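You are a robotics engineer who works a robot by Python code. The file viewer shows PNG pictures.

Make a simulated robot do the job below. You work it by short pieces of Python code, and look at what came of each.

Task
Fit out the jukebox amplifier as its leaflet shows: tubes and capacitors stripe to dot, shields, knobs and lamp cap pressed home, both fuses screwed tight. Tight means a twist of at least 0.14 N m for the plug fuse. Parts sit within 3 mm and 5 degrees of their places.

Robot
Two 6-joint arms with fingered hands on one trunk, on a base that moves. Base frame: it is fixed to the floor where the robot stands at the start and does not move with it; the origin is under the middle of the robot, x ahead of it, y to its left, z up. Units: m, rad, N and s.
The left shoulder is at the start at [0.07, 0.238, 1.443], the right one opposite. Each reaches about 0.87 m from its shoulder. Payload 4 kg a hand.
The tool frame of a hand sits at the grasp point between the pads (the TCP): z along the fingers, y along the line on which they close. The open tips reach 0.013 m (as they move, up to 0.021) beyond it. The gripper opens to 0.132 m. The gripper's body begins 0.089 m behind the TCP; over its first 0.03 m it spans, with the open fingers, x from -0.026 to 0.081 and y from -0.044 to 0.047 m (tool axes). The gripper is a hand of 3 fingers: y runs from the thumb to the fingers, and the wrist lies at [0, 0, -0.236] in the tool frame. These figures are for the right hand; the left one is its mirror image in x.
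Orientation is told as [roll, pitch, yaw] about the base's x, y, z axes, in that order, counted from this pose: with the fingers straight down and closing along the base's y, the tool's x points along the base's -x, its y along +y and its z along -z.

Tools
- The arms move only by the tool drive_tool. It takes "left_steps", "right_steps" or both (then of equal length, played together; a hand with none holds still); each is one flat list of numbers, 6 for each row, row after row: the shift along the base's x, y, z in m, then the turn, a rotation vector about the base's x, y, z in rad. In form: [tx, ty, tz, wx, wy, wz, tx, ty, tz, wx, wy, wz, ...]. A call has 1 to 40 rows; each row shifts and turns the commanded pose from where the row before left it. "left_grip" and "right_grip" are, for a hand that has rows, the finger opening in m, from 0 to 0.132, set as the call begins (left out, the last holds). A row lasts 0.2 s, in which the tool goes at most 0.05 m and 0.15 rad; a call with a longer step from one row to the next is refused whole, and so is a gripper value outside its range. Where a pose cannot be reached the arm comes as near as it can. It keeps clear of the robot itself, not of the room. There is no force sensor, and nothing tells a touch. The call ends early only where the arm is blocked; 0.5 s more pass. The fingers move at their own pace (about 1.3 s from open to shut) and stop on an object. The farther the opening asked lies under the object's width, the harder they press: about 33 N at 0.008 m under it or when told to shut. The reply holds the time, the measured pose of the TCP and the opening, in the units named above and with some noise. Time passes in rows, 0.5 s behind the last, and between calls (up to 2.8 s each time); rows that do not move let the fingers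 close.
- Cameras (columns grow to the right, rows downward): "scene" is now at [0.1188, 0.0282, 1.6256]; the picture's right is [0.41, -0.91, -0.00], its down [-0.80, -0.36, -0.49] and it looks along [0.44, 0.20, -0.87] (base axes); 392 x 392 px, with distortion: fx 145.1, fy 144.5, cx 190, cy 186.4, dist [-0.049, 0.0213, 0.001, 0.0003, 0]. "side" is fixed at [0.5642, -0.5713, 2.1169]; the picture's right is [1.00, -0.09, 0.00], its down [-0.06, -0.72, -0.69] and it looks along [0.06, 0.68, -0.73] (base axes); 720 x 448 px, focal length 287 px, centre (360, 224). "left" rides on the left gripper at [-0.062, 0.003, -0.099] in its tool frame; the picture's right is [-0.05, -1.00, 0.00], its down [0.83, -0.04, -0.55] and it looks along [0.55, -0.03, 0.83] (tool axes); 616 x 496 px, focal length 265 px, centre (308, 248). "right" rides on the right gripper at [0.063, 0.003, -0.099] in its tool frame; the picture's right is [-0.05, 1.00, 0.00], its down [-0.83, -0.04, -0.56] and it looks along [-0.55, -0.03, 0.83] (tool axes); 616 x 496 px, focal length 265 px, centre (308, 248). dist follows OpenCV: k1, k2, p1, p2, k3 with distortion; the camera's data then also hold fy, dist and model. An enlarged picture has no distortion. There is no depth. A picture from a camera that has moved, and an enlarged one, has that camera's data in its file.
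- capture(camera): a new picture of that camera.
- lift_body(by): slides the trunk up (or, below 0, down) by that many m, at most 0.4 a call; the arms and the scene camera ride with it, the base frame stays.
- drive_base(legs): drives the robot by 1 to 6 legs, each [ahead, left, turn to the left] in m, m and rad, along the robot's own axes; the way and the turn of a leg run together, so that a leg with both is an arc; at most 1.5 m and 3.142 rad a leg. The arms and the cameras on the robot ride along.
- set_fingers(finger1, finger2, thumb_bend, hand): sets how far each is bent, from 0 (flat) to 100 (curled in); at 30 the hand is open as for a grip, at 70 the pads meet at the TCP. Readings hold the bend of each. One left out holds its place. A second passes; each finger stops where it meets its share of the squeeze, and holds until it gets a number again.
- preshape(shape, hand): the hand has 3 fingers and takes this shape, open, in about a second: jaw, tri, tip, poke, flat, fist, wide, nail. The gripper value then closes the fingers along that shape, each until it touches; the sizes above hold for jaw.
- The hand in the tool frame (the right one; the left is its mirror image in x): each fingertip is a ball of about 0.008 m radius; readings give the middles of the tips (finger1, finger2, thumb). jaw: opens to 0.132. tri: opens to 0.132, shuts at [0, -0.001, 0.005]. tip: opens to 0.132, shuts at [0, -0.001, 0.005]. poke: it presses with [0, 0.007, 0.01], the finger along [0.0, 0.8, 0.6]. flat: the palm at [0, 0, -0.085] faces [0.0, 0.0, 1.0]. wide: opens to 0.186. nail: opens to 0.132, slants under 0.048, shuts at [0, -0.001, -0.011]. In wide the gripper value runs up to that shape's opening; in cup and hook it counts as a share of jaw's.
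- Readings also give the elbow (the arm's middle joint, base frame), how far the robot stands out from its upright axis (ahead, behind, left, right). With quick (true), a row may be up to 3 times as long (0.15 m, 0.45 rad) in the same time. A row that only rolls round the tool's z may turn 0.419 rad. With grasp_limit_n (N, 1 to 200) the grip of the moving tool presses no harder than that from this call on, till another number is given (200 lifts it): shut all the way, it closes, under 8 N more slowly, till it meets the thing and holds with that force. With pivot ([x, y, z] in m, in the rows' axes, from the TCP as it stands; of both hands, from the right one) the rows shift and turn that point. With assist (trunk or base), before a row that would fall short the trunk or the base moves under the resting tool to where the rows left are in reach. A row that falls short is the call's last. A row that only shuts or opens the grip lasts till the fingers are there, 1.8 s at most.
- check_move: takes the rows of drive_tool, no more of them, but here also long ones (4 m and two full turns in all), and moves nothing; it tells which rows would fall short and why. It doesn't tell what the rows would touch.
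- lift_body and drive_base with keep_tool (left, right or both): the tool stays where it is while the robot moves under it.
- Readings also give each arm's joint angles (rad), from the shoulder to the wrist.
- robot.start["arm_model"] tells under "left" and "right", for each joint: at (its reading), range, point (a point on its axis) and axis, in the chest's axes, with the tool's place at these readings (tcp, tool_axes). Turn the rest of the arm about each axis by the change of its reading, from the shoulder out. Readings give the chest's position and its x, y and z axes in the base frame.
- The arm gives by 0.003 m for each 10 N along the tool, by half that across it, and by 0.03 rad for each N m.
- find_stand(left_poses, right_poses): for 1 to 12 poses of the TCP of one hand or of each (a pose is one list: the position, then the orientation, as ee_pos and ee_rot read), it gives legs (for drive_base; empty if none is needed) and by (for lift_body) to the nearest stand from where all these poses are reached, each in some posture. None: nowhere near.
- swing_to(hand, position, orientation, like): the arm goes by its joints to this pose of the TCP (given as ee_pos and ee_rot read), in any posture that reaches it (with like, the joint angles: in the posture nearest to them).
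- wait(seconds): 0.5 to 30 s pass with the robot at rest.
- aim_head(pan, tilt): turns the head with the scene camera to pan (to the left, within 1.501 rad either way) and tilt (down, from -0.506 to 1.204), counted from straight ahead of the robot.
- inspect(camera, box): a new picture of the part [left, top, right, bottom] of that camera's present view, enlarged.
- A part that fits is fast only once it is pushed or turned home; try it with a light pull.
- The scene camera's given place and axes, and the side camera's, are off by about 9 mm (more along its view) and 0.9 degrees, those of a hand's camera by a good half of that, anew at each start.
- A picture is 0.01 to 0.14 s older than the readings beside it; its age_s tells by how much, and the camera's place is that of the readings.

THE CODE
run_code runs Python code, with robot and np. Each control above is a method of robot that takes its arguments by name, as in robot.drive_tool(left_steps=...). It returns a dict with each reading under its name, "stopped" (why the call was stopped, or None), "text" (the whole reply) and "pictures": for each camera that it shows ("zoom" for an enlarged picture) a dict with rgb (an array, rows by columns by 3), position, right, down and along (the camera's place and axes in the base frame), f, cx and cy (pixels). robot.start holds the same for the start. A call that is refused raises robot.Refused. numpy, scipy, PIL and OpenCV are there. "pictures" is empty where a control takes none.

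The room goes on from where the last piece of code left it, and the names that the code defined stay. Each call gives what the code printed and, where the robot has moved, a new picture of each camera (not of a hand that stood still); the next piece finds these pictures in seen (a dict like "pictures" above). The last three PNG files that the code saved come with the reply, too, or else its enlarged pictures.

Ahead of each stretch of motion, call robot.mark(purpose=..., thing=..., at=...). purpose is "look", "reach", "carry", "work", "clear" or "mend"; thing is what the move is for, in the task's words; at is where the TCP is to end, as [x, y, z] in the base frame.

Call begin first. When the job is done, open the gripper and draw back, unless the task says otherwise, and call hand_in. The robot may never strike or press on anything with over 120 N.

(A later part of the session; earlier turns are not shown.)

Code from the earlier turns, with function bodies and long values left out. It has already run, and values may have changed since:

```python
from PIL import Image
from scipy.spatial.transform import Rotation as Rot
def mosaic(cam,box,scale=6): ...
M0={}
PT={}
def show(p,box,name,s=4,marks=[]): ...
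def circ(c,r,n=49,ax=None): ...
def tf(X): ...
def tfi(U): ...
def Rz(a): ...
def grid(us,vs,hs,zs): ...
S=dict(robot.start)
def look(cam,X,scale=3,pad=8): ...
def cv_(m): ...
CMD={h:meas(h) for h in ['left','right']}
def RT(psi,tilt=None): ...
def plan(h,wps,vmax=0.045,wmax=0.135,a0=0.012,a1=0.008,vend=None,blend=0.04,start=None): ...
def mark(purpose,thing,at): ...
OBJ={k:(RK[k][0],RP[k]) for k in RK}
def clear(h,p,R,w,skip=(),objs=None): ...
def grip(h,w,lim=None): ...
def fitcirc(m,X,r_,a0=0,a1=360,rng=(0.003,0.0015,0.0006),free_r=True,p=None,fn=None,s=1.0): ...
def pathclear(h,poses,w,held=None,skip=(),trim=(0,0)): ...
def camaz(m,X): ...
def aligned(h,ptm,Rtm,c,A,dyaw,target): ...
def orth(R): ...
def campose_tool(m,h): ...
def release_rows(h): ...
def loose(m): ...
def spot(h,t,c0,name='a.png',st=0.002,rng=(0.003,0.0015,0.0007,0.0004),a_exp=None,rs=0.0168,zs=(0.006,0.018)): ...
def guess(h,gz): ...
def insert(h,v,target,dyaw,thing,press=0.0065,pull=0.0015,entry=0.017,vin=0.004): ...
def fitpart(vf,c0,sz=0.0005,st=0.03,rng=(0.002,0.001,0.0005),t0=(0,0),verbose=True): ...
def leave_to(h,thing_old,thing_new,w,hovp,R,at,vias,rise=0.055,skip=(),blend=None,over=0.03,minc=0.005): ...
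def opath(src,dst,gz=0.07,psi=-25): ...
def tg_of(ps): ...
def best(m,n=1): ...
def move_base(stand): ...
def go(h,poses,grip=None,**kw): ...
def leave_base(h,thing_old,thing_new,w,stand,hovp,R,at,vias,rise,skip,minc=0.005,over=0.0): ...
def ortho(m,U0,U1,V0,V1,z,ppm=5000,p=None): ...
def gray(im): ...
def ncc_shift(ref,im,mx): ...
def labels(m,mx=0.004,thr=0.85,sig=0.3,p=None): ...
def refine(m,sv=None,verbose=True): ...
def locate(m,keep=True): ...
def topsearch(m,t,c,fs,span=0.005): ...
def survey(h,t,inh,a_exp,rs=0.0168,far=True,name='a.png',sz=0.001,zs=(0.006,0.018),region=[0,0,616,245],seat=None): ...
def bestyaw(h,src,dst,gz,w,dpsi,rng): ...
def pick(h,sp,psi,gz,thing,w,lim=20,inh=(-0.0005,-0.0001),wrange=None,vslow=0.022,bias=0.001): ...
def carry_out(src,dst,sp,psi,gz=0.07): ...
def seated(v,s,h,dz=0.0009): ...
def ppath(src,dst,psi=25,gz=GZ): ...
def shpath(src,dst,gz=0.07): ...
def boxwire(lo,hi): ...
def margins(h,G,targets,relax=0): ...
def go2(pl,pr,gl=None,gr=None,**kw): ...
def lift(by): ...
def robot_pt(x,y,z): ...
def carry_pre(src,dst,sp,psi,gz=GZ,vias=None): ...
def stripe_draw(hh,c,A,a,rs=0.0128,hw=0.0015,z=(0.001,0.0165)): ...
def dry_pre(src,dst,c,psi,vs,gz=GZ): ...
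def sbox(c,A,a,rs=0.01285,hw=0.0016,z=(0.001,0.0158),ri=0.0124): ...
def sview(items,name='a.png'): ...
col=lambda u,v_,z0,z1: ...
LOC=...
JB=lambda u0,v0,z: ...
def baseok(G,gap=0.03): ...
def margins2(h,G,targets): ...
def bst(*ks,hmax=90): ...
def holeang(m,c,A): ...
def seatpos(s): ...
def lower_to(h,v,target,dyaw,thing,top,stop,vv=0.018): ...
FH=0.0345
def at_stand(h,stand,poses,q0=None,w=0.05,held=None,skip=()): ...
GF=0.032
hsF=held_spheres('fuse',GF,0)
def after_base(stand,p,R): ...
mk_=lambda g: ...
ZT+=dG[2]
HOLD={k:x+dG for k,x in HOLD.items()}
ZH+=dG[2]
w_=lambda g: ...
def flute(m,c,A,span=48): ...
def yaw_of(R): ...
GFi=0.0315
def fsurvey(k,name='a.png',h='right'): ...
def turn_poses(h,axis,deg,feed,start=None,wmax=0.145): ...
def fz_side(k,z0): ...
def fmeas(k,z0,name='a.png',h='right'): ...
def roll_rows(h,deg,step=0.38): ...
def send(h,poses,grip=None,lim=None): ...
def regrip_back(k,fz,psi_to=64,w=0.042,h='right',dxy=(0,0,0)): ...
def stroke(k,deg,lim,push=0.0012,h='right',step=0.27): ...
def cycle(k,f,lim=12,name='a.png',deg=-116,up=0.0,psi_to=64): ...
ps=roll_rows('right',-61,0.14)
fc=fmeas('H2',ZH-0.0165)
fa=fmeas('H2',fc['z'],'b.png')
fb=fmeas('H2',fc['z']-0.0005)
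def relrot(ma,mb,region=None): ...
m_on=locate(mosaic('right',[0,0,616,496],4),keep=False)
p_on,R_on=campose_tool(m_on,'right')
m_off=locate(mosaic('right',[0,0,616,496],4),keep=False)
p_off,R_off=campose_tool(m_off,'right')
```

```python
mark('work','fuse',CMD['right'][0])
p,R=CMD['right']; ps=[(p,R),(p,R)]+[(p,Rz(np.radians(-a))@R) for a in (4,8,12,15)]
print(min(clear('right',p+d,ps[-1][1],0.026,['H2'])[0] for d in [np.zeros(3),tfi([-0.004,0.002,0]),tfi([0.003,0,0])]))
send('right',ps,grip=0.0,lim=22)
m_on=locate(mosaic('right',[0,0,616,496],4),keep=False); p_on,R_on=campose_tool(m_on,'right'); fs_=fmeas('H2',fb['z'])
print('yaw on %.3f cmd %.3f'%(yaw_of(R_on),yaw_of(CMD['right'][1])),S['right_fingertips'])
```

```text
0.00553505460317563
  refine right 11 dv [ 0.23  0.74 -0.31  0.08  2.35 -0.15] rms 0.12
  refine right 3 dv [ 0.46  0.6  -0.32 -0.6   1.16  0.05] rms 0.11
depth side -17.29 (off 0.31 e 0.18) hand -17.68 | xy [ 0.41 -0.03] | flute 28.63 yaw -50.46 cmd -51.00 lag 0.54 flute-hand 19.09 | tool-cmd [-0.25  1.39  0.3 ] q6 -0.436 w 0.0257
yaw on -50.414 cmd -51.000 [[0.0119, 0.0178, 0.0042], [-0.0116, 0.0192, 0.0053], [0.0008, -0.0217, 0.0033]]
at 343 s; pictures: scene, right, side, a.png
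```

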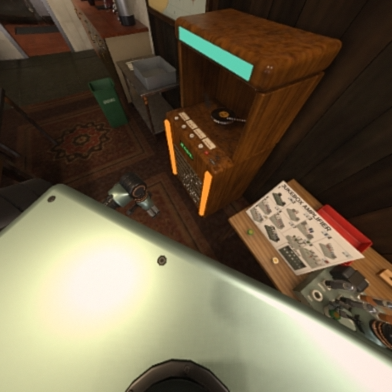

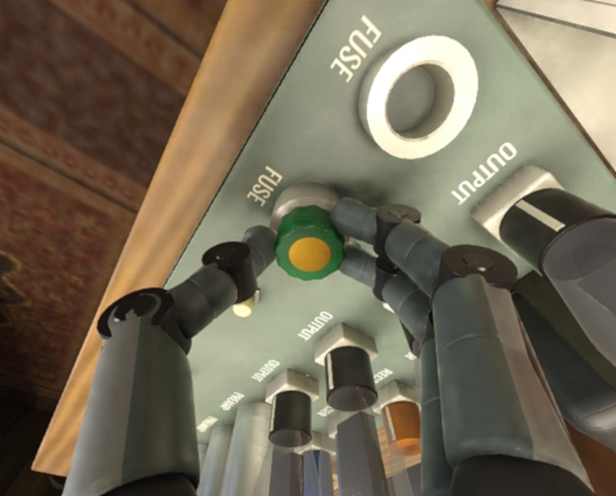

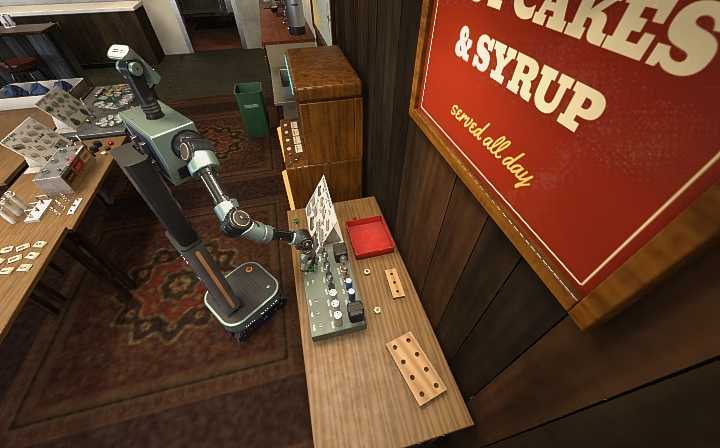

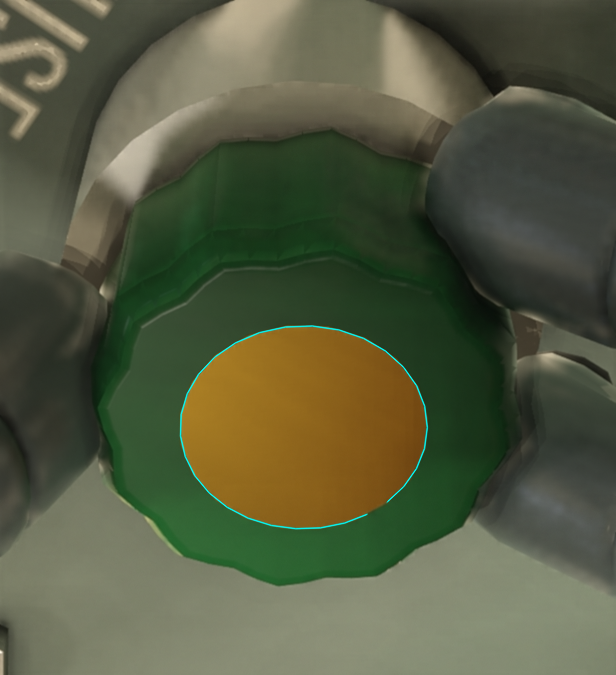

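```python
FZ_SEAT=fs_['z']; OBJ['f2']=('fuse',np.r_[HOLD['H2'][:2],FZ_SEAT])
cF=np.r_[PT['fuseB'][:2],ZT]; OBJ['fB']=('fuse',cF)
leave_to('right','fuse','fuse',0.046,cF+[0,0,FH+0.03],RT(10),cF+[0,0,GF],[tfi([0.385,0.34,0.915]),tfi([0.37,0.55,0.885])],rise=0.03,skip=['f2','H2'],over=0.02)
sp=spot('right','fuse',cF,rng=(0.004,0.002,0.001,0.0005))
```

```text
clearance hand 0.0078 O2 row 0 of 16
  clearance arm 0.0489 O2 row 0 of 16
right U [0.4241 0.2465 0.8641] meas-cmd mm [-1.3  0.4  0.5] deg [ 0.14  0.19 -0.03] w 0.0456 chest z 1.487 t 344.6
tips [[0.0115, 0.031, 0.0053], [-0.0123, 0.0319, 0.0063], [-0.0004, -0.0323, 0.0048]] [56.0, 56.0, 56.0]
rows 16 joint margins [0.51 0.36 0.78 1.68 0.53 1.89] ik err 0.0000 q end [ 0.17 -0.04  1.12 -0.04 -1.29 -1.11]
right U [0.3809 0.6891 0.8235] meas-cmd mm [ 0.1  0.7 -0.5] deg [-0.33  0.23 -0.07] w 0.0457 chest z 1.4867 t 348.7
  fit mm:  ri/full -0.07~0.04; ri/near -0.10~0.23; ri/near 0.22~0.17;
part - expected [ 1.    0.55 -0.01] lean [0.02 0.01] tool-cmd [0.5  0.33 0.77]
at 349 s; pictures: scene, right, side, a.png
```

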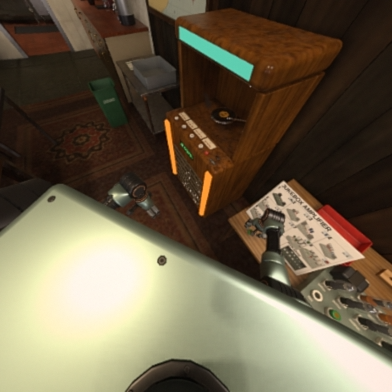

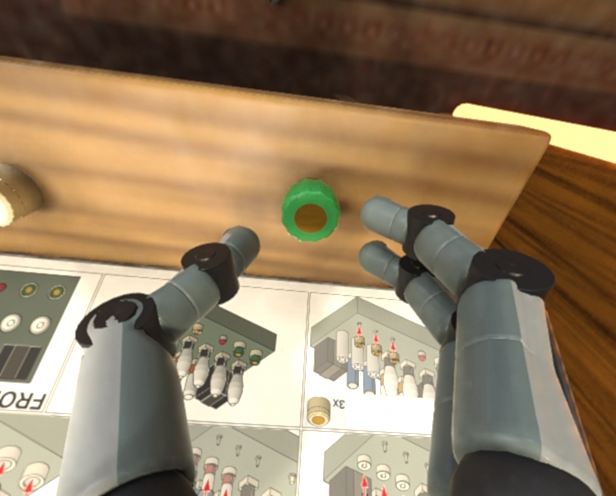

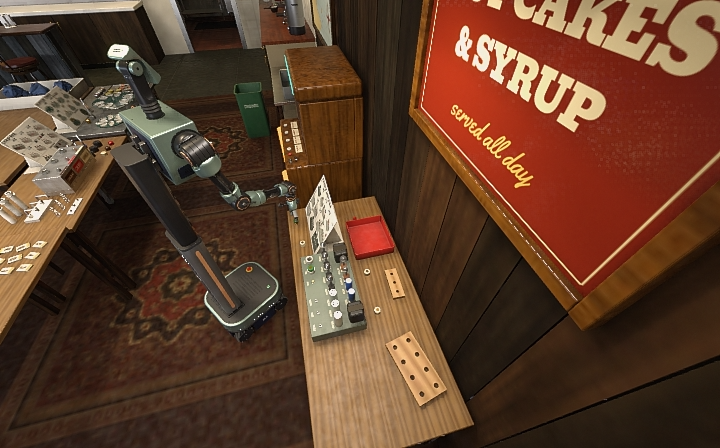

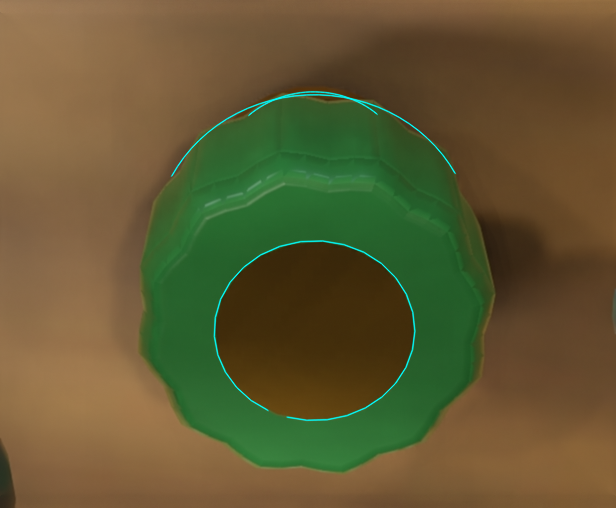

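```python
mk1c=loose(mosaic('right',[0,150,103,233],6))
o_=OBJ.pop('fB'); PSI=64; psi=10
hov=HOLD['H1']+[0,0,0.007+GFi]-RT(PSI)@np.array([0.0003,0.001,0])
w_=lambda g:[(g+[0,0,0.025],RT(psi),0.02),(tfi([0.375,0.52,0.905]),None),(hov+tfi([-0.025,0.04,0.025]),RT(PSI)),(hov+[0,0,0.008],RT(PSI)),(hov,RT(PSI))]
bl=[0.015,0.08,0.025,0.006]; g=sp['c']+[0,0,GF]; ps=plan('right',w_(g),blend=bl,start=(g,RT(psi))); pathclear('right',ps,0.026,held=hsF,trim=(2,0))
assert min(clear('right',p,R,0.026)[0] for p,R in ps)>0.007
g=pick('right',sp,psi,GF,'fuse',0.05,lim=16,wrange=(0.02,0.034),inh=(0,0.001))
mark('carry','fuse',HOLD['H1']+[0,0,0.025]); go('right',plan('right',w_(g),blend=bl))
v=fsurvey('H1')
```

```text
clearance hand 0.0106 O1 row 13 of 14
  clearance held 0.0065 H1 row 13 of 14
  clearance arm 0.0584 O1 row 13 of 14
rows 4 joint margins [1.32 0.37 0.9  2.83 0.74 1.89] ik err 0.0000 q end [ 0.22 -0.03  0.94 -0.03 -1.16 -1.11]
right U [0.3816 0.6887 0.7912] meas-cmd mm [-1.2  0.2 -0.3] deg [ 0.18 -0.03 -0.07] w 0.0492 chest z 1.4868 t 350.0
right U [0.3817 0.6888 0.7912] meas-cmd mm [-1.   0.3 -0.3] deg [ 0.18 -0.03 -0.07] w 0.0242 chest z 1.4867 t 351.6
tips [[0.0122, 0.0205, 0.0053], [-0.0122, 0.0185, 0.0052], [-0.0002, -0.0221, 0.0041]] [63.0, 64.0, 62.0]
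rows 14 joint margins [0.62 0.37 0.78 1.87 0.53 0.8 ] ik err 0.0000 q end [-0.46  0.92  1.43  0.98 -1.03 -2.2 ]
right U [0.4265 0.3154 0.8864] meas-cmd mm [ 0.1 -0.5 -1.1] deg [ 0.3   0.36 -0.33] w 0.0236 chest z 1.486 t 354.9
  refine right 3 dv [-0.47  0.49 -0.16 -1.35 -1.18  0.86] rms 0.11
  refine scene 3 dv [ 0.03  0.   -0.07 -0.32  0.23 -0.28] rms 0.06
  fit mm:  ri/full 0.01~0.04; ri/near -0.20~0.22; ri/near 0.05~0.09; si/full -0.18~0.07;
base-socket [ 0.21 -1.99  6.45] lean [-0.31  1.1 ] tool-cmd [-0.12 -0.16 -0.15] in hand [ 1.81 -0.33 31.89]
flute 10.44  hand yaw 63.71  cmd yaw 64.00  flute-hand 6.73
at 355 s; pictures: scene, right, side, a.png
```

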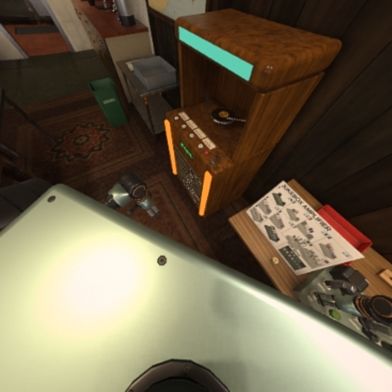

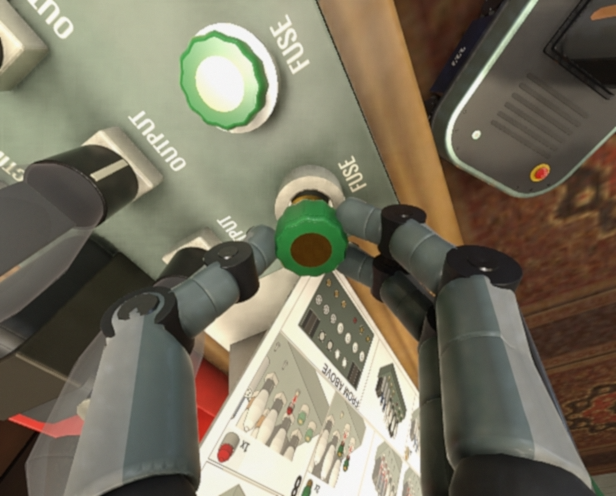

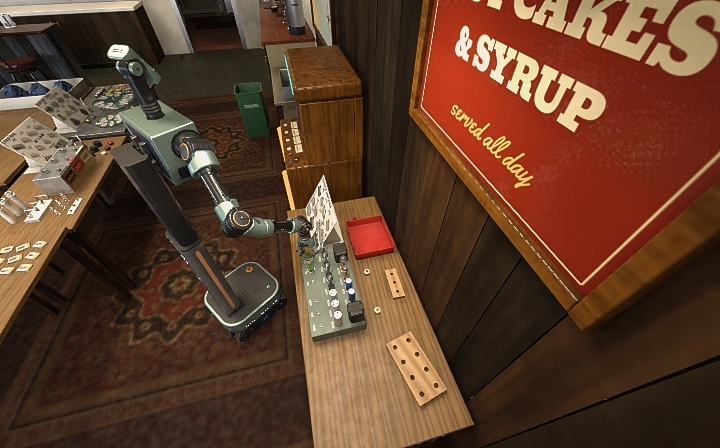

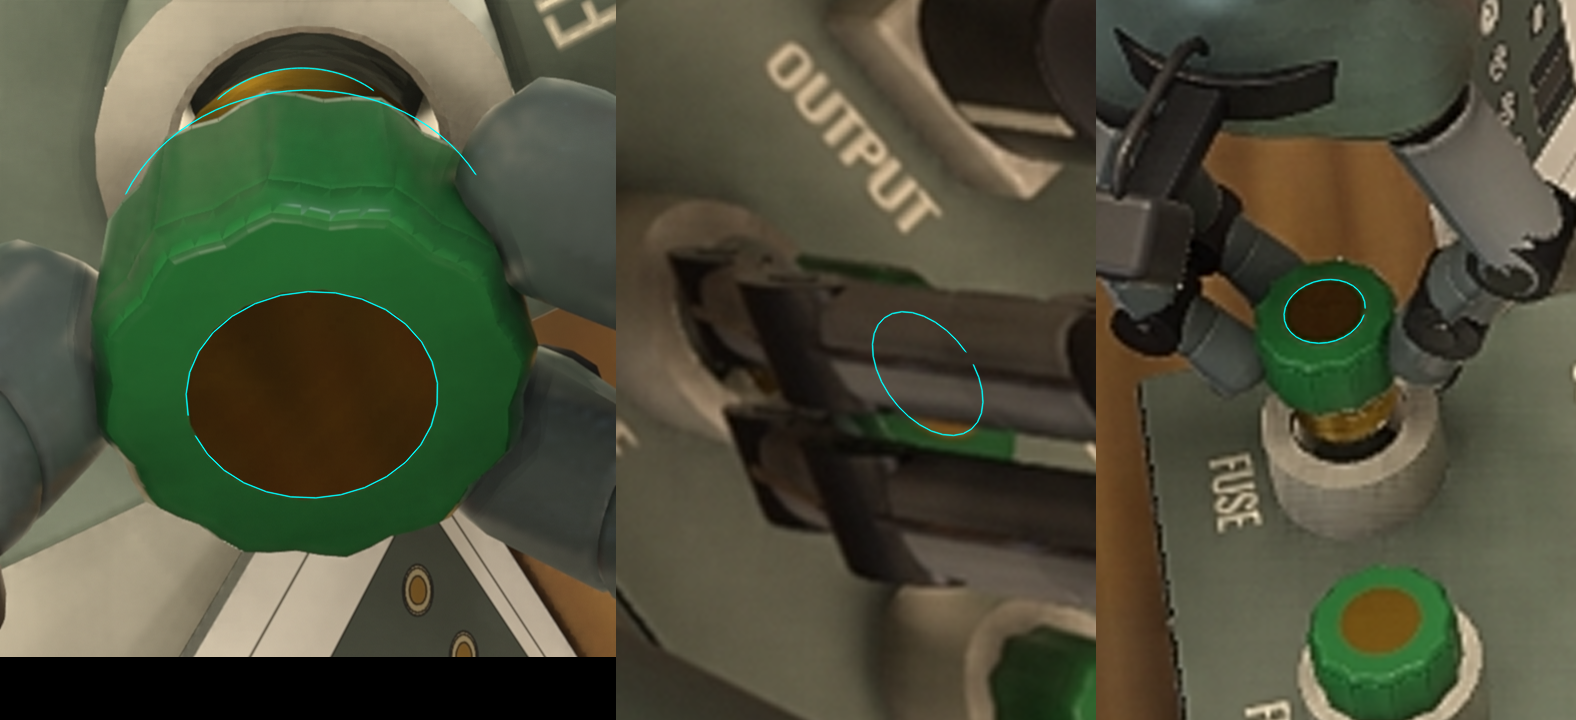

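```python
hr=look('right',circ(HOLD['H1'],0.022,13),6); hr['view']=v['m']['view']; az=camaz(hr,HOLD['H1'])
cc,rr,e=fitcirc(hr,HOLD['H1'],0.020,az-55,az+85,rng=(0.0012,0.0007,0.0004),free_r=False); print('rim off',tf(cc-HOLD['H1'])*1000,e)
show(cv_(hr),[0,0,616,496],'b.png',1,[circ(cc,0.02),circ(cc,0.013)])
assert np.linalg.norm(cc-HOLD['H1'])<0.0008
CMD['right']=(v['pt'],v['Rt']); top,Rf=aligned('right',v['pt'],v['Rt'],v['c'],v['A'],0,HOLD['H1']); mark('work','fuse',top-[0,0,0.0173])
ps=plan('right',[(top+[0,0,0.003],Rf,0.004),(top-[0,0,0.009],Rf,0.004)],blend=0.001,a0=0.006)
ps+=[ps[-1]]+turn_poses('right',HOLD['H1'],-115,0.0012,start=ps[-1])
cl=min(clear('right',p,R,0.026,['H1'])[0] for p,R in ps); print(cl); assert cl>0.005
go('right',ps); f=fmeas('H1',ZH-0.0077)
```

```text
rim off [0.3149 0.0288 0.    ] 0.2598128399767113
0.007844273002486536
rows 21 joint margins [0.7  1.27 1.1  1.85 0.97 0.73] ik err 0.0000 q end [-0.44  0.87  1.39  0.93 -1.   -0.22]
right U [0.4256 0.3154 0.8713] meas-cmd mm [-0.4  0.6  0.6] deg [0.14 0.12 0.67] w 0.0241 chest z 1.4877 t 359.4
  refine right 2 dv [ 0.37  0.14 -0.25 -0.61  0.5  -0.22] rms 0.17
depth side -7.80 (off 0.46 e 0.20) hand -8.40 | xy [ 0.85 -0.44] | flute 17.00 yaw -50.61 cmd -51.30 lag 0.69 flute-hand 7.61 | tool-cmd [ 0.88 -0.68  1.  ] q6 -0.22 w 0.0241
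at 359 s; pictures: scene, right, side, b.png, a.png
```

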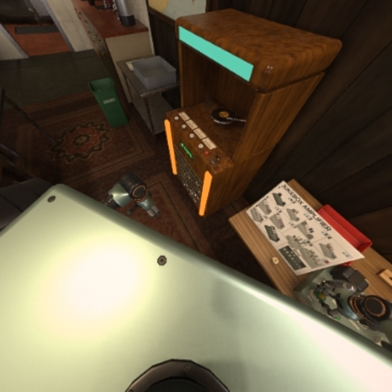

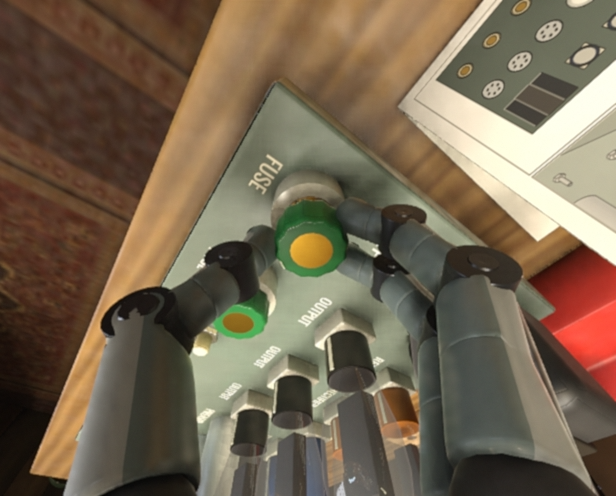

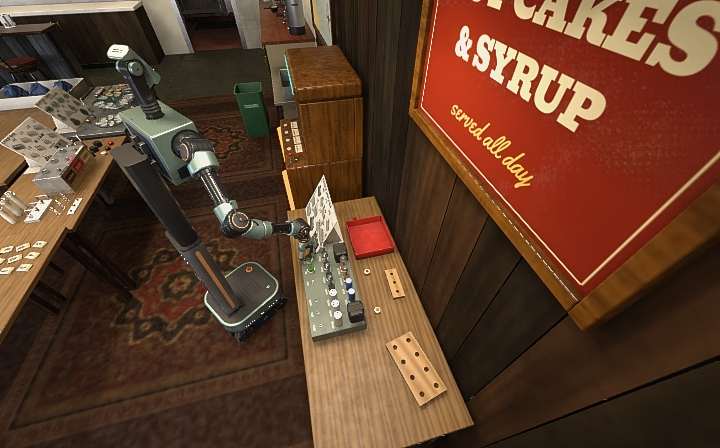

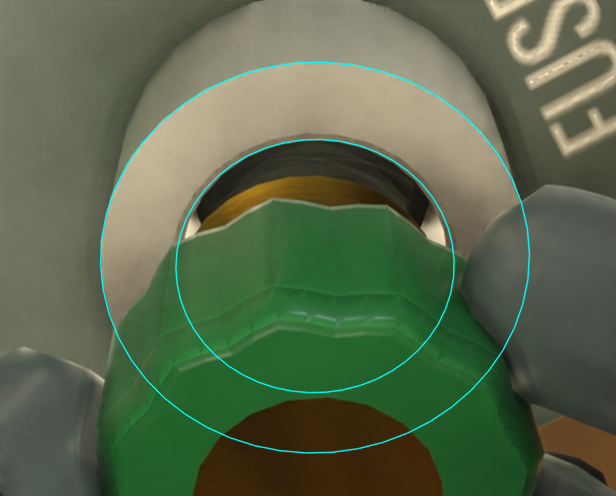

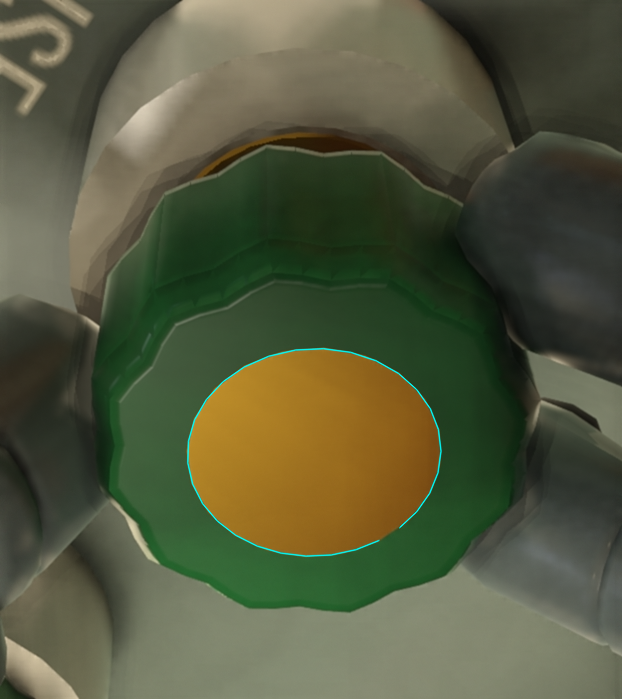

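```python
def cycle(k,f,lim=12,name='a.png',deg=-111,up=0.0,psi_to=62,step=0.33):
    regrip_back(k,f['z']-0.0003+up,psi_to=psi_to); t0=S['clock']; stroke(k,deg,lim,push=0.0014,step=step); g_=fmeas(k,f['z']-0.001,name)
    g_['dz']=(f['z']-g_['z'])*1000; g_['lag']=g_['y']-yaw_of(CMD['right'][1]); est=g_['dz']/3.63*360; d=(f['fl']-g_['fl'])%30; g_['turn']=d+30*round((est-d)/30)
    print('   => sank %.2f mm, turned %.1f deg, stroke time %.1f'%(g_['dz'],g_['turn'],S['clock']-t0)); return g_
TOT=113.4
for i in range(4):
    f=cycle('H1',f); TOT+=f['turn']
    if f['turn']<95 or f['dz']<0.85: break
print(TOT)
```

```text
refine right 2 dv [-1.57  0.45 -0.04 -0.93 -2.25  0.26] rms 0.14
depth side -8.98 (off 0.41 e 0.25) hand -9.19 | xy [ 0.57 -0.09] | flute 27.27 yaw -48.66 cmd -49.00 lag 0.34 flute-hand 15.93 | tool-cmd [0.92 0.42 0.03] q6 -0.269 w 0.0242
   => sank 1.18 mm, turned 109.7 deg, stroke time 3.3
  refine right 1 dv [ 0.66  0.78 -0.2  -1.41  1.14 -0.22] rms 0.05
depth side -10.02 (off 0.42 e 0.22) hand -9.83 | xy [0.17 0.53] | flute 7.85 yaw -48.68 cmd -49.00 lag 0.32 flute-hand 26.53 | tool-cmd [0.71 0.58 0.31] q6 -0.274 w 0.025
   => sank 1.04 mm, turned 109.4 deg, stroke time 3.0
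  refine right 1 dv [ 0.13  0.69 -0.16 -1.24  0.24 -0.02] rms 0.03
depth side -11.07 (off 0.44 e 0.26) hand -11.23 | xy [ 0.08 -0.01] | flute 18.14 yaw -48.50 cmd -49.00 lag 0.50 flute-hand 6.64 | tool-cmd [ 0.29  0.11 -0.17] q6 -0.278 w 0.0261
   => sank 1.06 mm, turned 109.7 deg, stroke time 3.1
  refine right 1 dv [ 0.35 -0.27  0.05  0.49  0.6  -0.16] rms 0.02
depth side -12.20 (off 0.39 e 0.26) hand -12.50 | xy [0.98 0.07] | flute 28.02 yaw -48.65 cmd -49.00 lag 0.35 flute-hand 16.67 | tool-cmd [ 1.43  0.07 -0.08] q6 -0.279 w 0.0256
   => sank 1.12 mm, turned 110.1 deg, stroke time 3.2
552.38
at 384 s; pictures: scene, right, side, a.png
```

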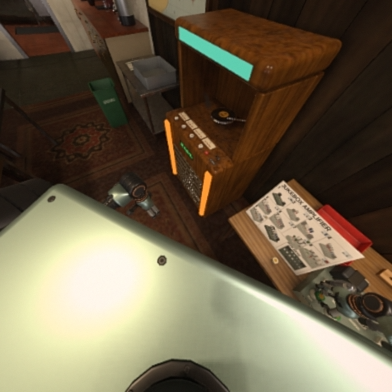

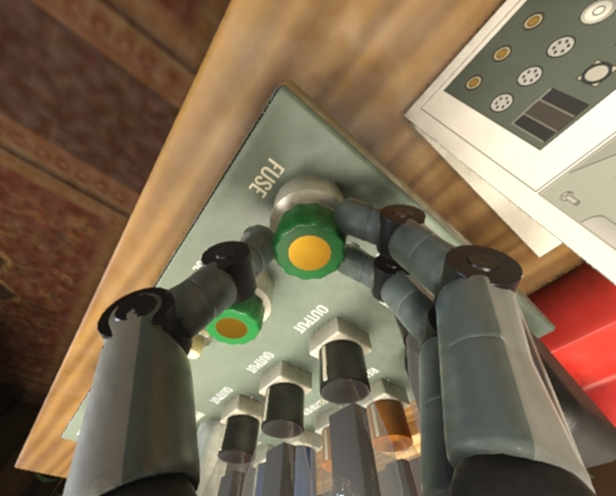

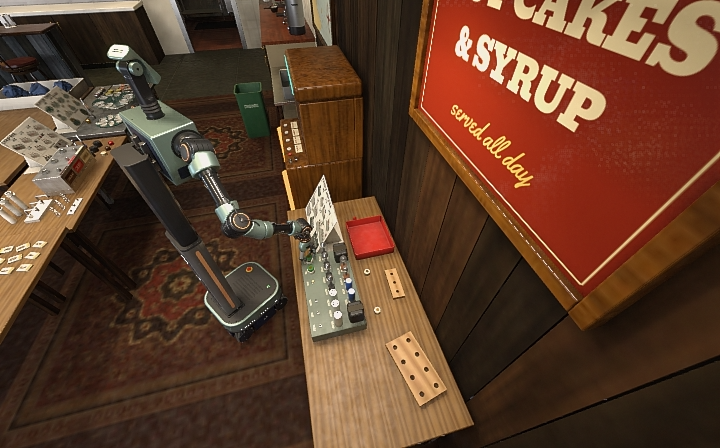

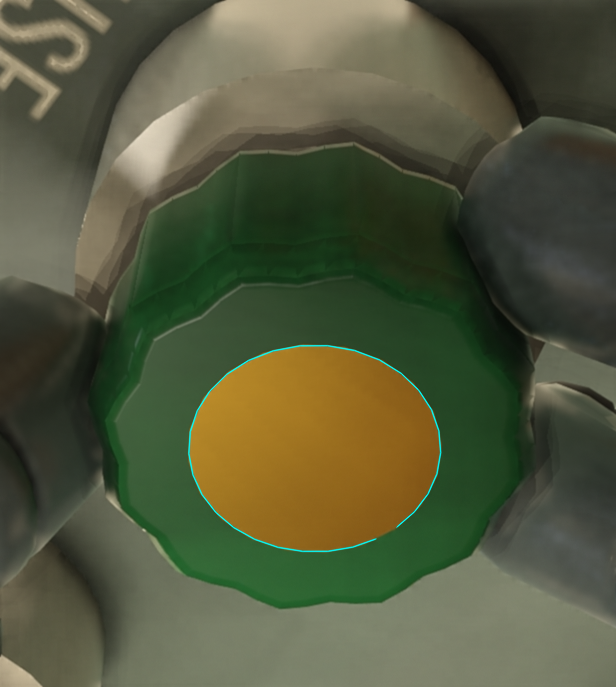

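```python
for i in range(4):
    f=cycle('H1',f,up=[0,0.0007,0.001,0.0012][i]); TOT+=f['turn']
    if f['turn']<95 or f['dz']<0.85: break
print(TOT)
```

```text
refine right 1 dv [-0.15 -0.16  0.05  0.3  -0.27  0.06] rms 0.01
depth side -13.24 (off 0.38 e 0.23) hand -13.85 | xy [ 1.02 -0.52] | flute 9.05 yaw -48.72 cmd -49.00 lag 0.28 flute-hand 27.77 | tool-cmd [ 1.65 -0.17 -1.11] q6 -0.279 w 0.0265
   => sank 1.04 mm, turned 109.0 deg, stroke time 3.0
  refine right 1 dv [-0.75 -0.03  0.03  0.07 -1.25  0.31] rms 0.04
depth side -14.31 (off 0.45 e 0.24) hand -14.76 | xy [ 0.57 -0.19] | flute 18.48 yaw -48.66 cmd -49.00 lag 0.34 flute-hand 7.14 | tool-cmd [ 0.53 -0.35 -0.59] q6 -0.284 w 0.0257
   => sank 1.07 mm, turned 110.6 deg, stroke time 3.2
  refine right 1 dv [ 0.41 -0.05  0.    0.09  0.71 -0.19] rms 0.02
depth side -15.42 (off 0.40 e 0.26) hand -15.41 | xy [-0.01  0.16] | flute 28.76 yaw -48.82 cmd -49.00 lag 0.18 flute-hand 17.58 | tool-cmd [0.51 1.48 0.2 ] q6 -0.283 w 0.0246
   => sank 1.10 mm, turned 109.7 deg, stroke time 3.1
  refine right 1 dv [ 0.28 -0.16  0.03  0.29  0.47 -0.13] rms 0.02
depth side -16.53 (off 0.38 e 0.22) hand -16.65 | xy [0.39 0.01] | flute 8.37 yaw -48.59 cmd -49.00 lag 0.41 flute-hand 26.96 | tool-cmd [0.42 0.45 0.15] q6 -0.283 w 0.0254
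   => sank 1.11 mm, turned 110.4 deg, stroke time 3.2
992.0300000000001
at 408 s; pictures: scene, right, side, a.png
```

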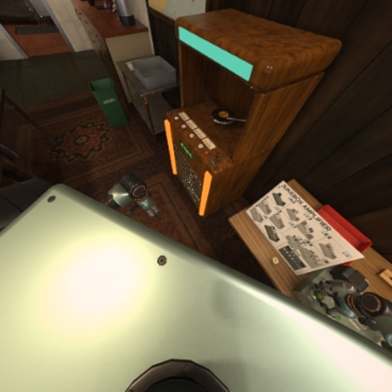

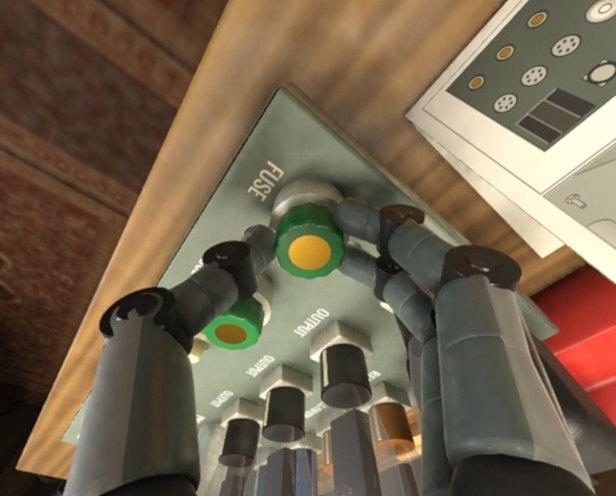

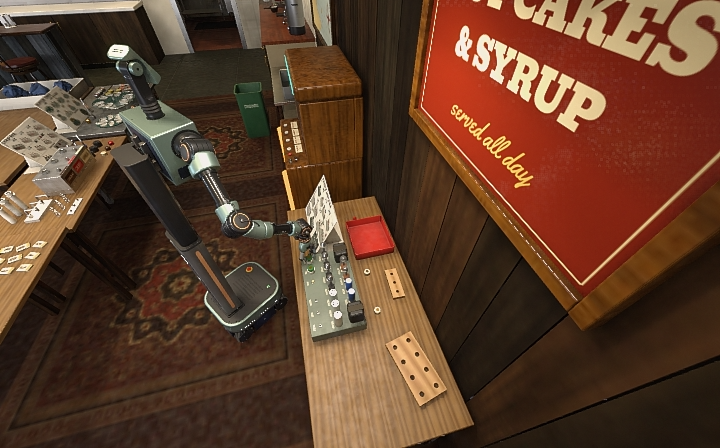

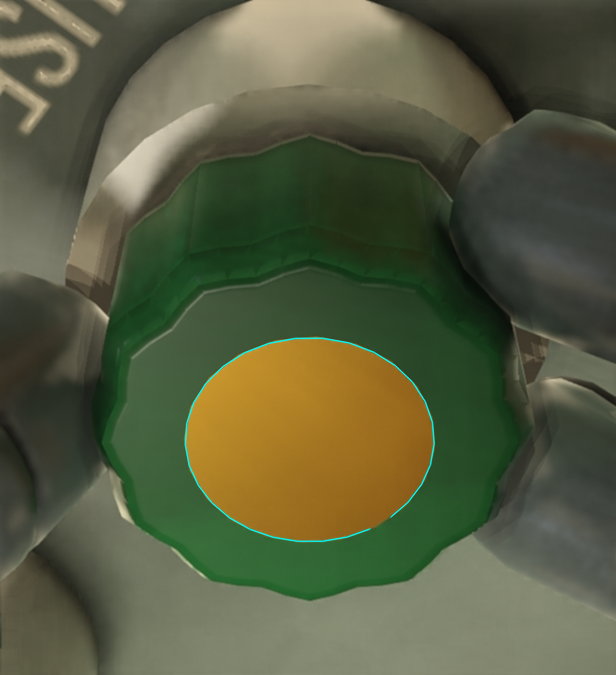

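```python
regrip_back('H1',f['z']+0.001,psi_to=63); fa=fmeas('H1',f['z'],'b.png')
p,R=CMD['right']; p2=p-[0,0,0.001]; ang=[5,18,34,50,64,76,85,92,98,103,107,109]
ps=[(p,R),(p,R)]+[(p2,Rz(np.radians(-a))@R) for a in ang]; print(min(clear('right',q,R_,0.026,['H1'])[0] for q,R_ in ps))
send('right',ps,grip=0.0,lim=20)
m_on=locate(mosaic('right',[0,0,616,496],4),keep=False); p_on,R_on=campose_tool(m_on,'right'); fb=fmeas('H1',ZH-0.0173)
print('sank',(fa['z']-fb['z'])*1000,'flute change',(fa['fl']-fb['fl'])%30,'yaw on %.3f cmd %.3f'%(yaw_of(R_on),yaw_of(CMD['right'][1])),S['right_fingertips'])
```

```text
refine right 2 dv [-0.24 -0.79 -0.36  1.24 -0.42  0.05] rms 0.11
depth side -16.55 (off 0.41 e 0.25) hand -17.25 | xy [0.76 0.56] | flute 8.19 yaw 63.26 cmd 63.00 lag 0.26 flute-hand 4.93 | tool-cmd [ 0.23  1.29 -0.72] q6 -2.246 w 0.0402
0.009747696223860248
  refine right 9 dv [-0.   -0.17  0.46 -1.64  1.28 -2.7 ] rms 0.31
  NO landmarks right
  NO landmarks right
depth side -17.44 (off 0.44 e 0.26) hand -17.71 | xy [ 0.42 -0.33] | flute 10.96 yaw -45.55 cmd -46.00 lag 0.45 flute-hand 26.51 | tool-cmd [-5.66  6.12 -0.32] q6 -0.346 w 0.0212
sank 0.8906330086915215 flute change 27.229999999999997 yaw on -45.382 cmd -46.000 [[0.0112, 0.007, 0.0021], [-0.012, 0.0205, 0.0061], [-0.0002, -0.0196, 0.0039]]
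at 415 s; pictures: scene, right, side, b.png, a.png
```

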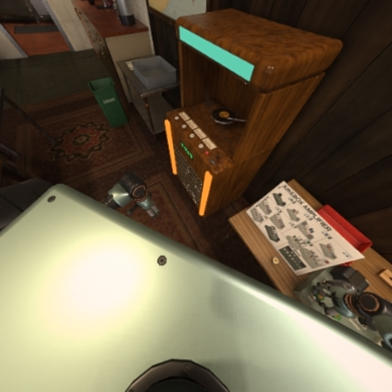

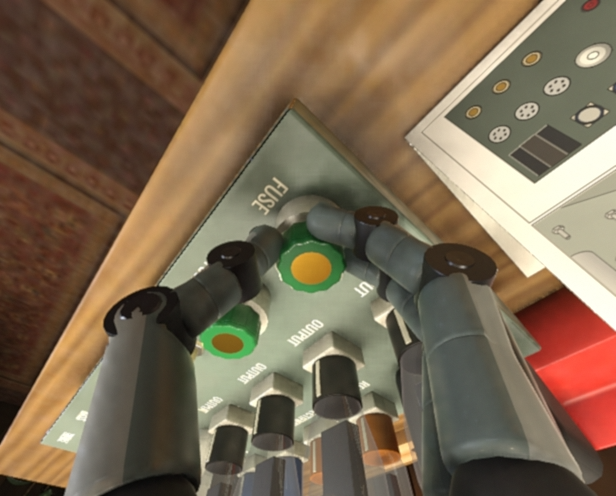

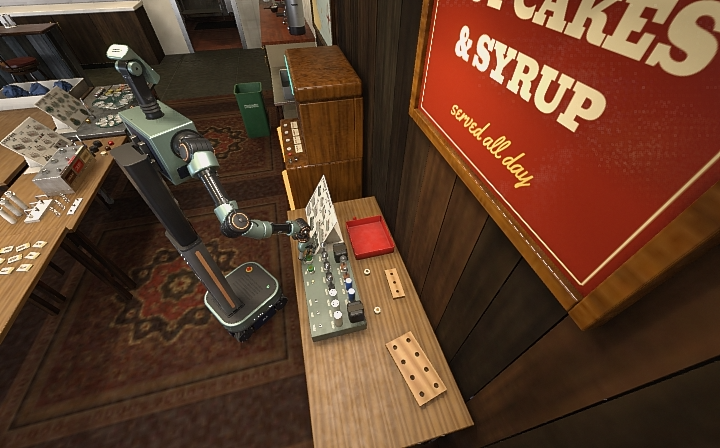

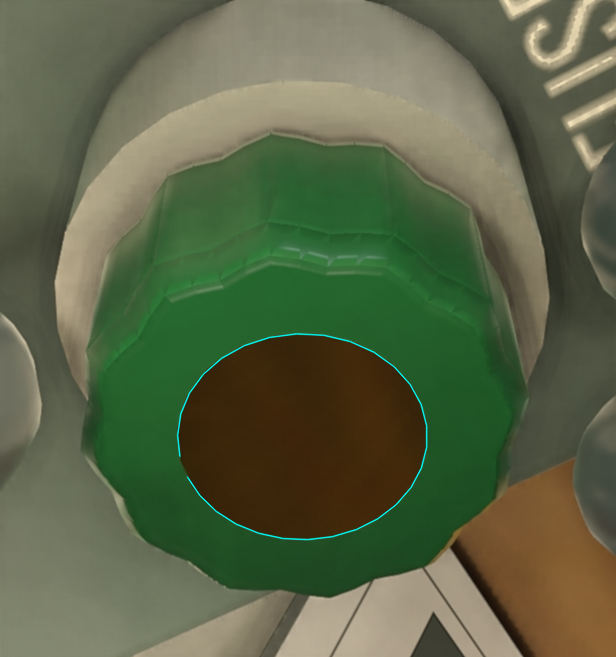

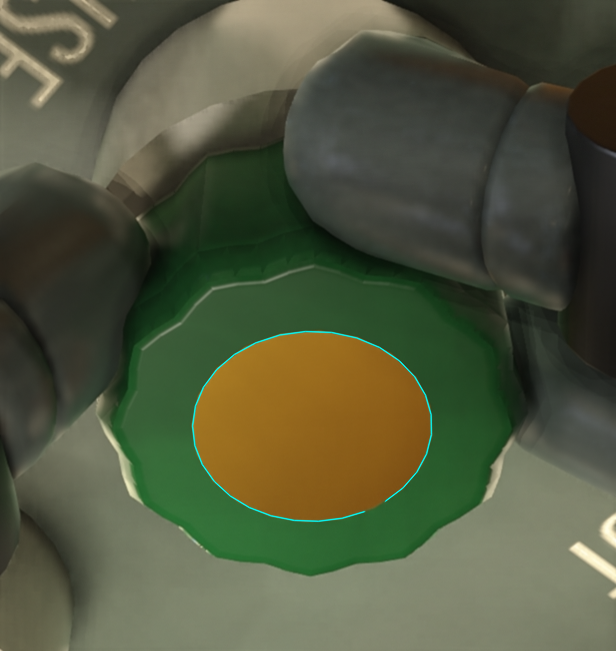

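```python
grip('right',0.046)
m_off=locate(mosaic('right',[0,0,616,496],4),keep=False); p_off,R_off=campose_tool(m_off,'right')
print('yaw on %.3f off %.3f cmd %.3f'%(yaw_of(R_on),yaw_of(R_off),yaw_of(CMD['right'][1])),'rotvec deg',np.degrees(tf(Rot.from_matrix(R_on@R_off.T).as_rotvec())),'shift mm',tf(p_on-p_off)*1000, 'tool-cmd',tf(p_off-CMD['right'][0])*1000)
fo=fmeas('H1',fb['z'])
dchk=locate(look('side',[tfi([0.45,0.1,0.83])],4,40),keep=False); print('side view dv',np.round(dchk['view']['dv']*1000,2),np.round(M0['side']['view']['dv']*1000,2),len(dchk['view']['obs']))
```

```text
right U [0.4254 0.3176 0.8637] meas-cmd mm [ 0.   1.6 -0.2] deg [-0.12 -0.12  0.24] w 0.0466 chest z 1.4878 t 416.4
tips [[0.0116, 0.0319, 0.0053], [-0.0119, 0.0316, 0.0046], [-0.0001, -0.0312, 0.0041]] [56.0, 56.0, 56.0]
  refine right 6 dv [-0.94 -0.59  0.14 -0.01 -1.83 -0.85] rms 0.09
yaw on -45.382 off -45.682 cmd -46.000 rotvec deg [0.3679 0.2088 0.2996] shift mm [-6.0176  5.5983 -0.9843] tool-cmd [0.6443 0.4125 0.2854]
  refine right 1 dv [-0.94 -0.43  0.12  0.79 -1.52  0.38] rms 0.05
depth side -17.47 (off 0.42 e 0.25) hand -17.67 | xy [ 0.7  -0.27] | flute 11.23 yaw -45.73 cmd -46.00 lag 0.27 flute-hand 26.96 | tool-cmd [0.69 0.4  0.34] q6 -0.342 w 0.0466
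  refine side 25 dv [-0.  0. -0. -0. -0.  0.] rms 0.14
side view dv [-0.  0. -0. -0. -0.  0.] [ 0.  0.  0. -0. -0. -0.] 25
at 416 s; pictures: scene, right, side, a.png
```

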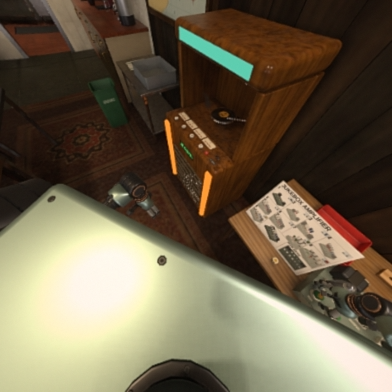

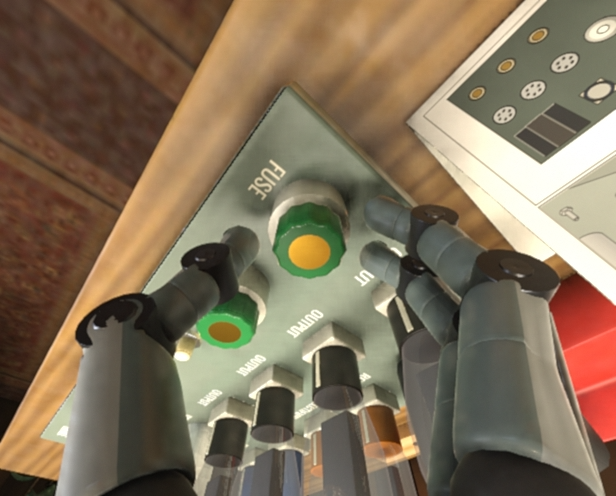

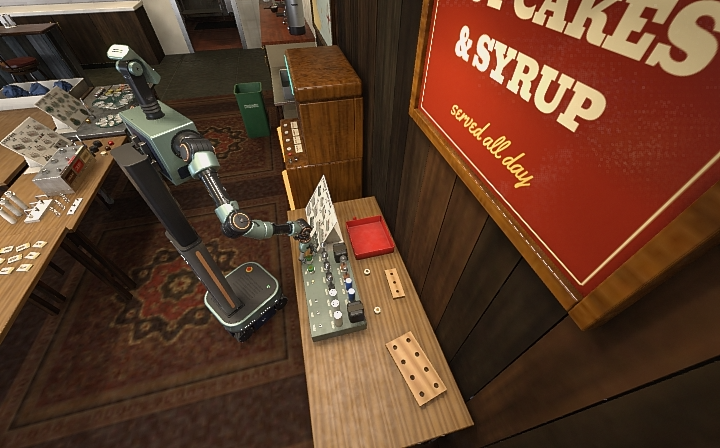

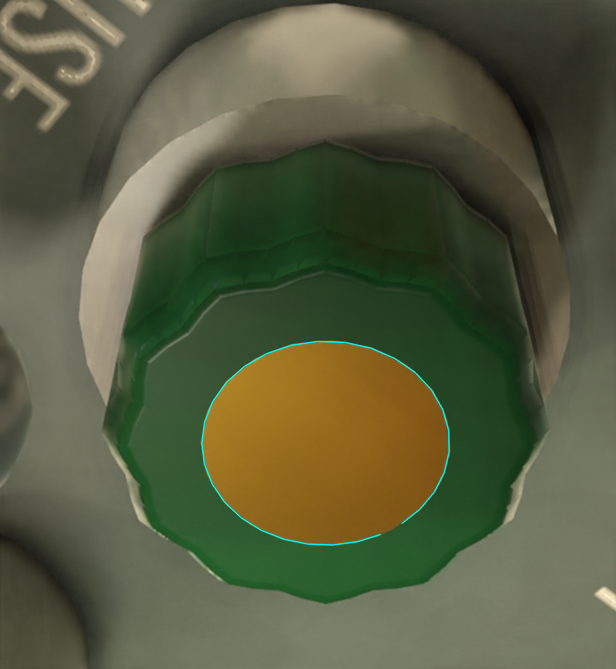

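```python
p,R=CMD['right']; R1_=Rz(np.radians(8.4))@R; p1=p-tfi([0.0002,0.0004,0])+R1_@np.array([-0.0006,0,0])
send('right',[(p1,R1_)])
ps=[(p1,R1_),(p1,R1_)]+[(p1,Rz(np.radians(-a))@R1_) for a in (4,8,11,13)]; send('right',ps,grip=0.0,lim=22)
m_on=locate(mosaic('right',[0,0,616,496],4),keep=False); p_on,R_on=campose_tool(m_on,'right'); fs1=fmeas('H1',fb['z'])
print('yaw on %.3f cmd %.3f'%(yaw_of(R_on),yaw_of(CMD['right'][1])),S['right_fingertips'],tf(p_on-CMD['right'][0])*1000)
```

```text
refine right 6 dv [-0.45  0.05  0.42 -0.38 -0.03 -1.67] rms 0.09
  refine right 1 dv [-0.3   0.01  0.01 -0.01 -0.5   0.13] rms 0.01
depth side -17.44 (off 0.42 e 0.24) hand -17.51 | xy [0.57 0.  ] | flute 11.19 yaw -49.40 cmd -50.60 lag 1.20 flute-hand 0.59 | tool-cmd [ 0.92  0.02 -0.11] q6 -0.29 w 0.0254
yaw on -49.299 cmd -50.600 [[0.0126, 0.0189, 0.0052], [-0.0114, 0.0183, 0.0047], [-0.0002, -0.0221, 0.0032]] [ 1.0209 -0.2782 -0.4044]
at 420 s; pictures: scene, right, side, a.png
```

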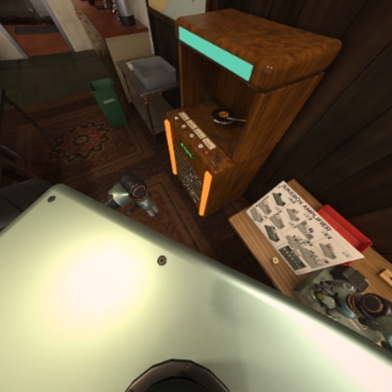

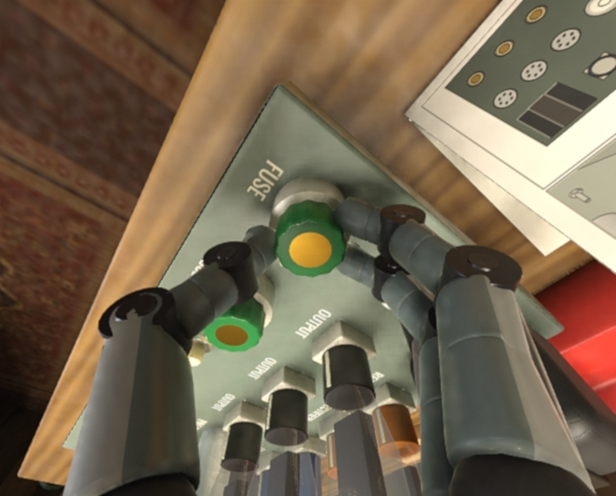

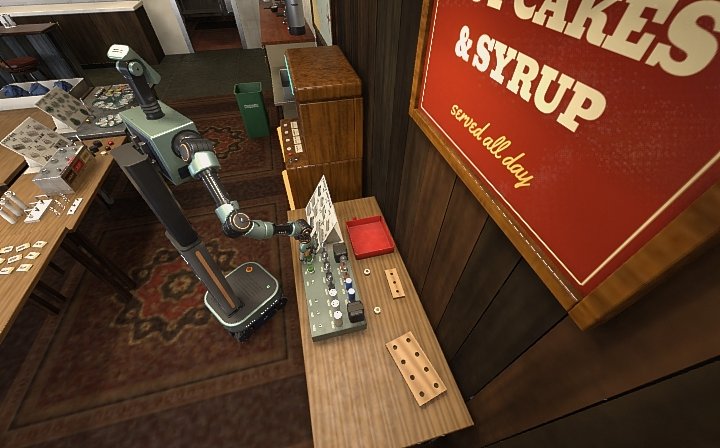

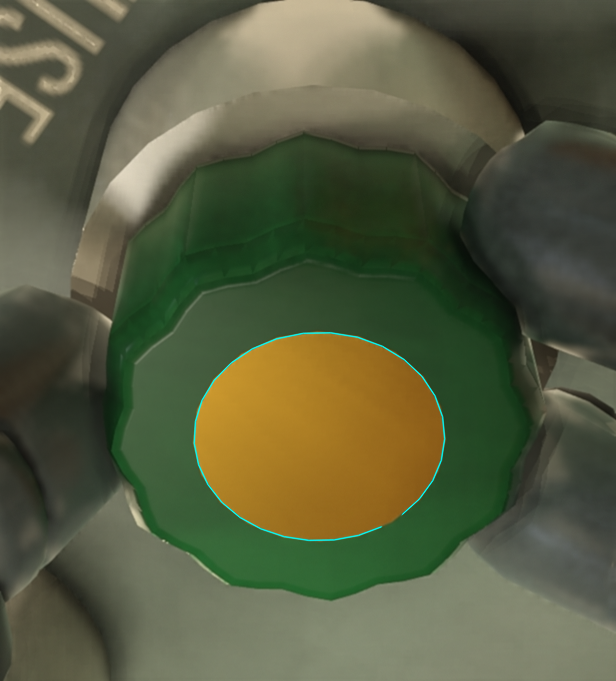

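```python
OBJ['f1']=('fuse',np.r_[HOLD['H1'][:2],fs1['z']])
mleg=loose(mosaic('scene',[200,190,300,300],6)); 
legb=lambda u0,u1,v0,v1:[np.array([tfi([u,v_,0]),tfi([u,v_,0.72])]) for u in (u0,u1) for v_ in (v0,v1)]
a=show(cv_(mleg),[0,0,mleg['rgb'].shape[1],mleg['rgb'].shape[0]],None,1.0,legb(0.36,0.40,0.745,0.785))
mleg2=loose(mosaic('left',[0,150,260,400],3)); b=show(cv_(mleg2),[0,0,mleg2['rgb'].shape[1],mleg2['rgb'].shape[0]],None,1.0,legb(0.36,0.40,0.745,0.785))
a=np.clip((a/255.)**0.55*255,0,255).astype(np.uint8); b=np.clip((b/255.)**0.55*255,0,255).astype(np.uint8)
Hh=max(a.shape[0],b.shape[0]); Image.fromarray(np.hstack([np.pad(i,((0,Hh-i.shape[0]),(0,0),(0,0))) for i in (a,b)])).save('a.png')
G2=grid(np.arange(0.0,0.276,0.01),np.arange(0.2,0.8,0.0125),np.arange(-100,1,2.5),[1.487]); G2=G2[baseok(G2)]
M2={k:margins2('left',G2,LOC[k]) for k in ('cap','pil','k1','V','k2','B','T','k3')}
for ks in [('cap','pil'),('cap','pil','k1'),('cap','k1'),('pil','k1','V'),('pil','k1','V','k2','B')]:
    m=np.minimum.reduce([M2[k] for k in ks]); o=np.argsort(-m)[:3]; print(ks,[(G2[i,:3].round(3).tolist(),round(m[i],3)) for i in o])
```

```text
('cap', 'pil') [([0.1, 0.575, -75.0], np.float64(0.146)), ([0.1, 0.563, -75.0], np.float64(0.143)), ([0.11, 0.513, -75.0], np.float64(0.134))]
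('cap', 'pil', 'k1') [([0.1, 0.575, -75.0], np.float64(0.146)), ([0.1, 0.563, -75.0], np.float64(0.143)), ([0.11, 0.513, -75.0], np.float64(0.134))]
('cap', 'k1') [([0.13, 0.5, -65.0], np.float64(0.235)), ([0.13, 0.488, -65.0], np.float64(0.234)), ([0.14, 0.475, -62.5], np.float64(0.231))]
('pil', 'k1', 'V') [([0.0, 0.463, -67.5], np.float64(0.245)), ([0.03, 0.5, -72.5], np.float64(0.24)), ([0.02, 0.488, -70.0], np.float64(0.238))]
('pil', 'k1', 'V', 'k2', 'B') [([0.13, 0.463, -77.5], np.float64(0.04)), ([0.14, 0.463, -77.5], np.float64(0.036)), ([0.13, 0.45, -75.0], np.float64(0.032))]
at 420 s; pictures: a.png
```

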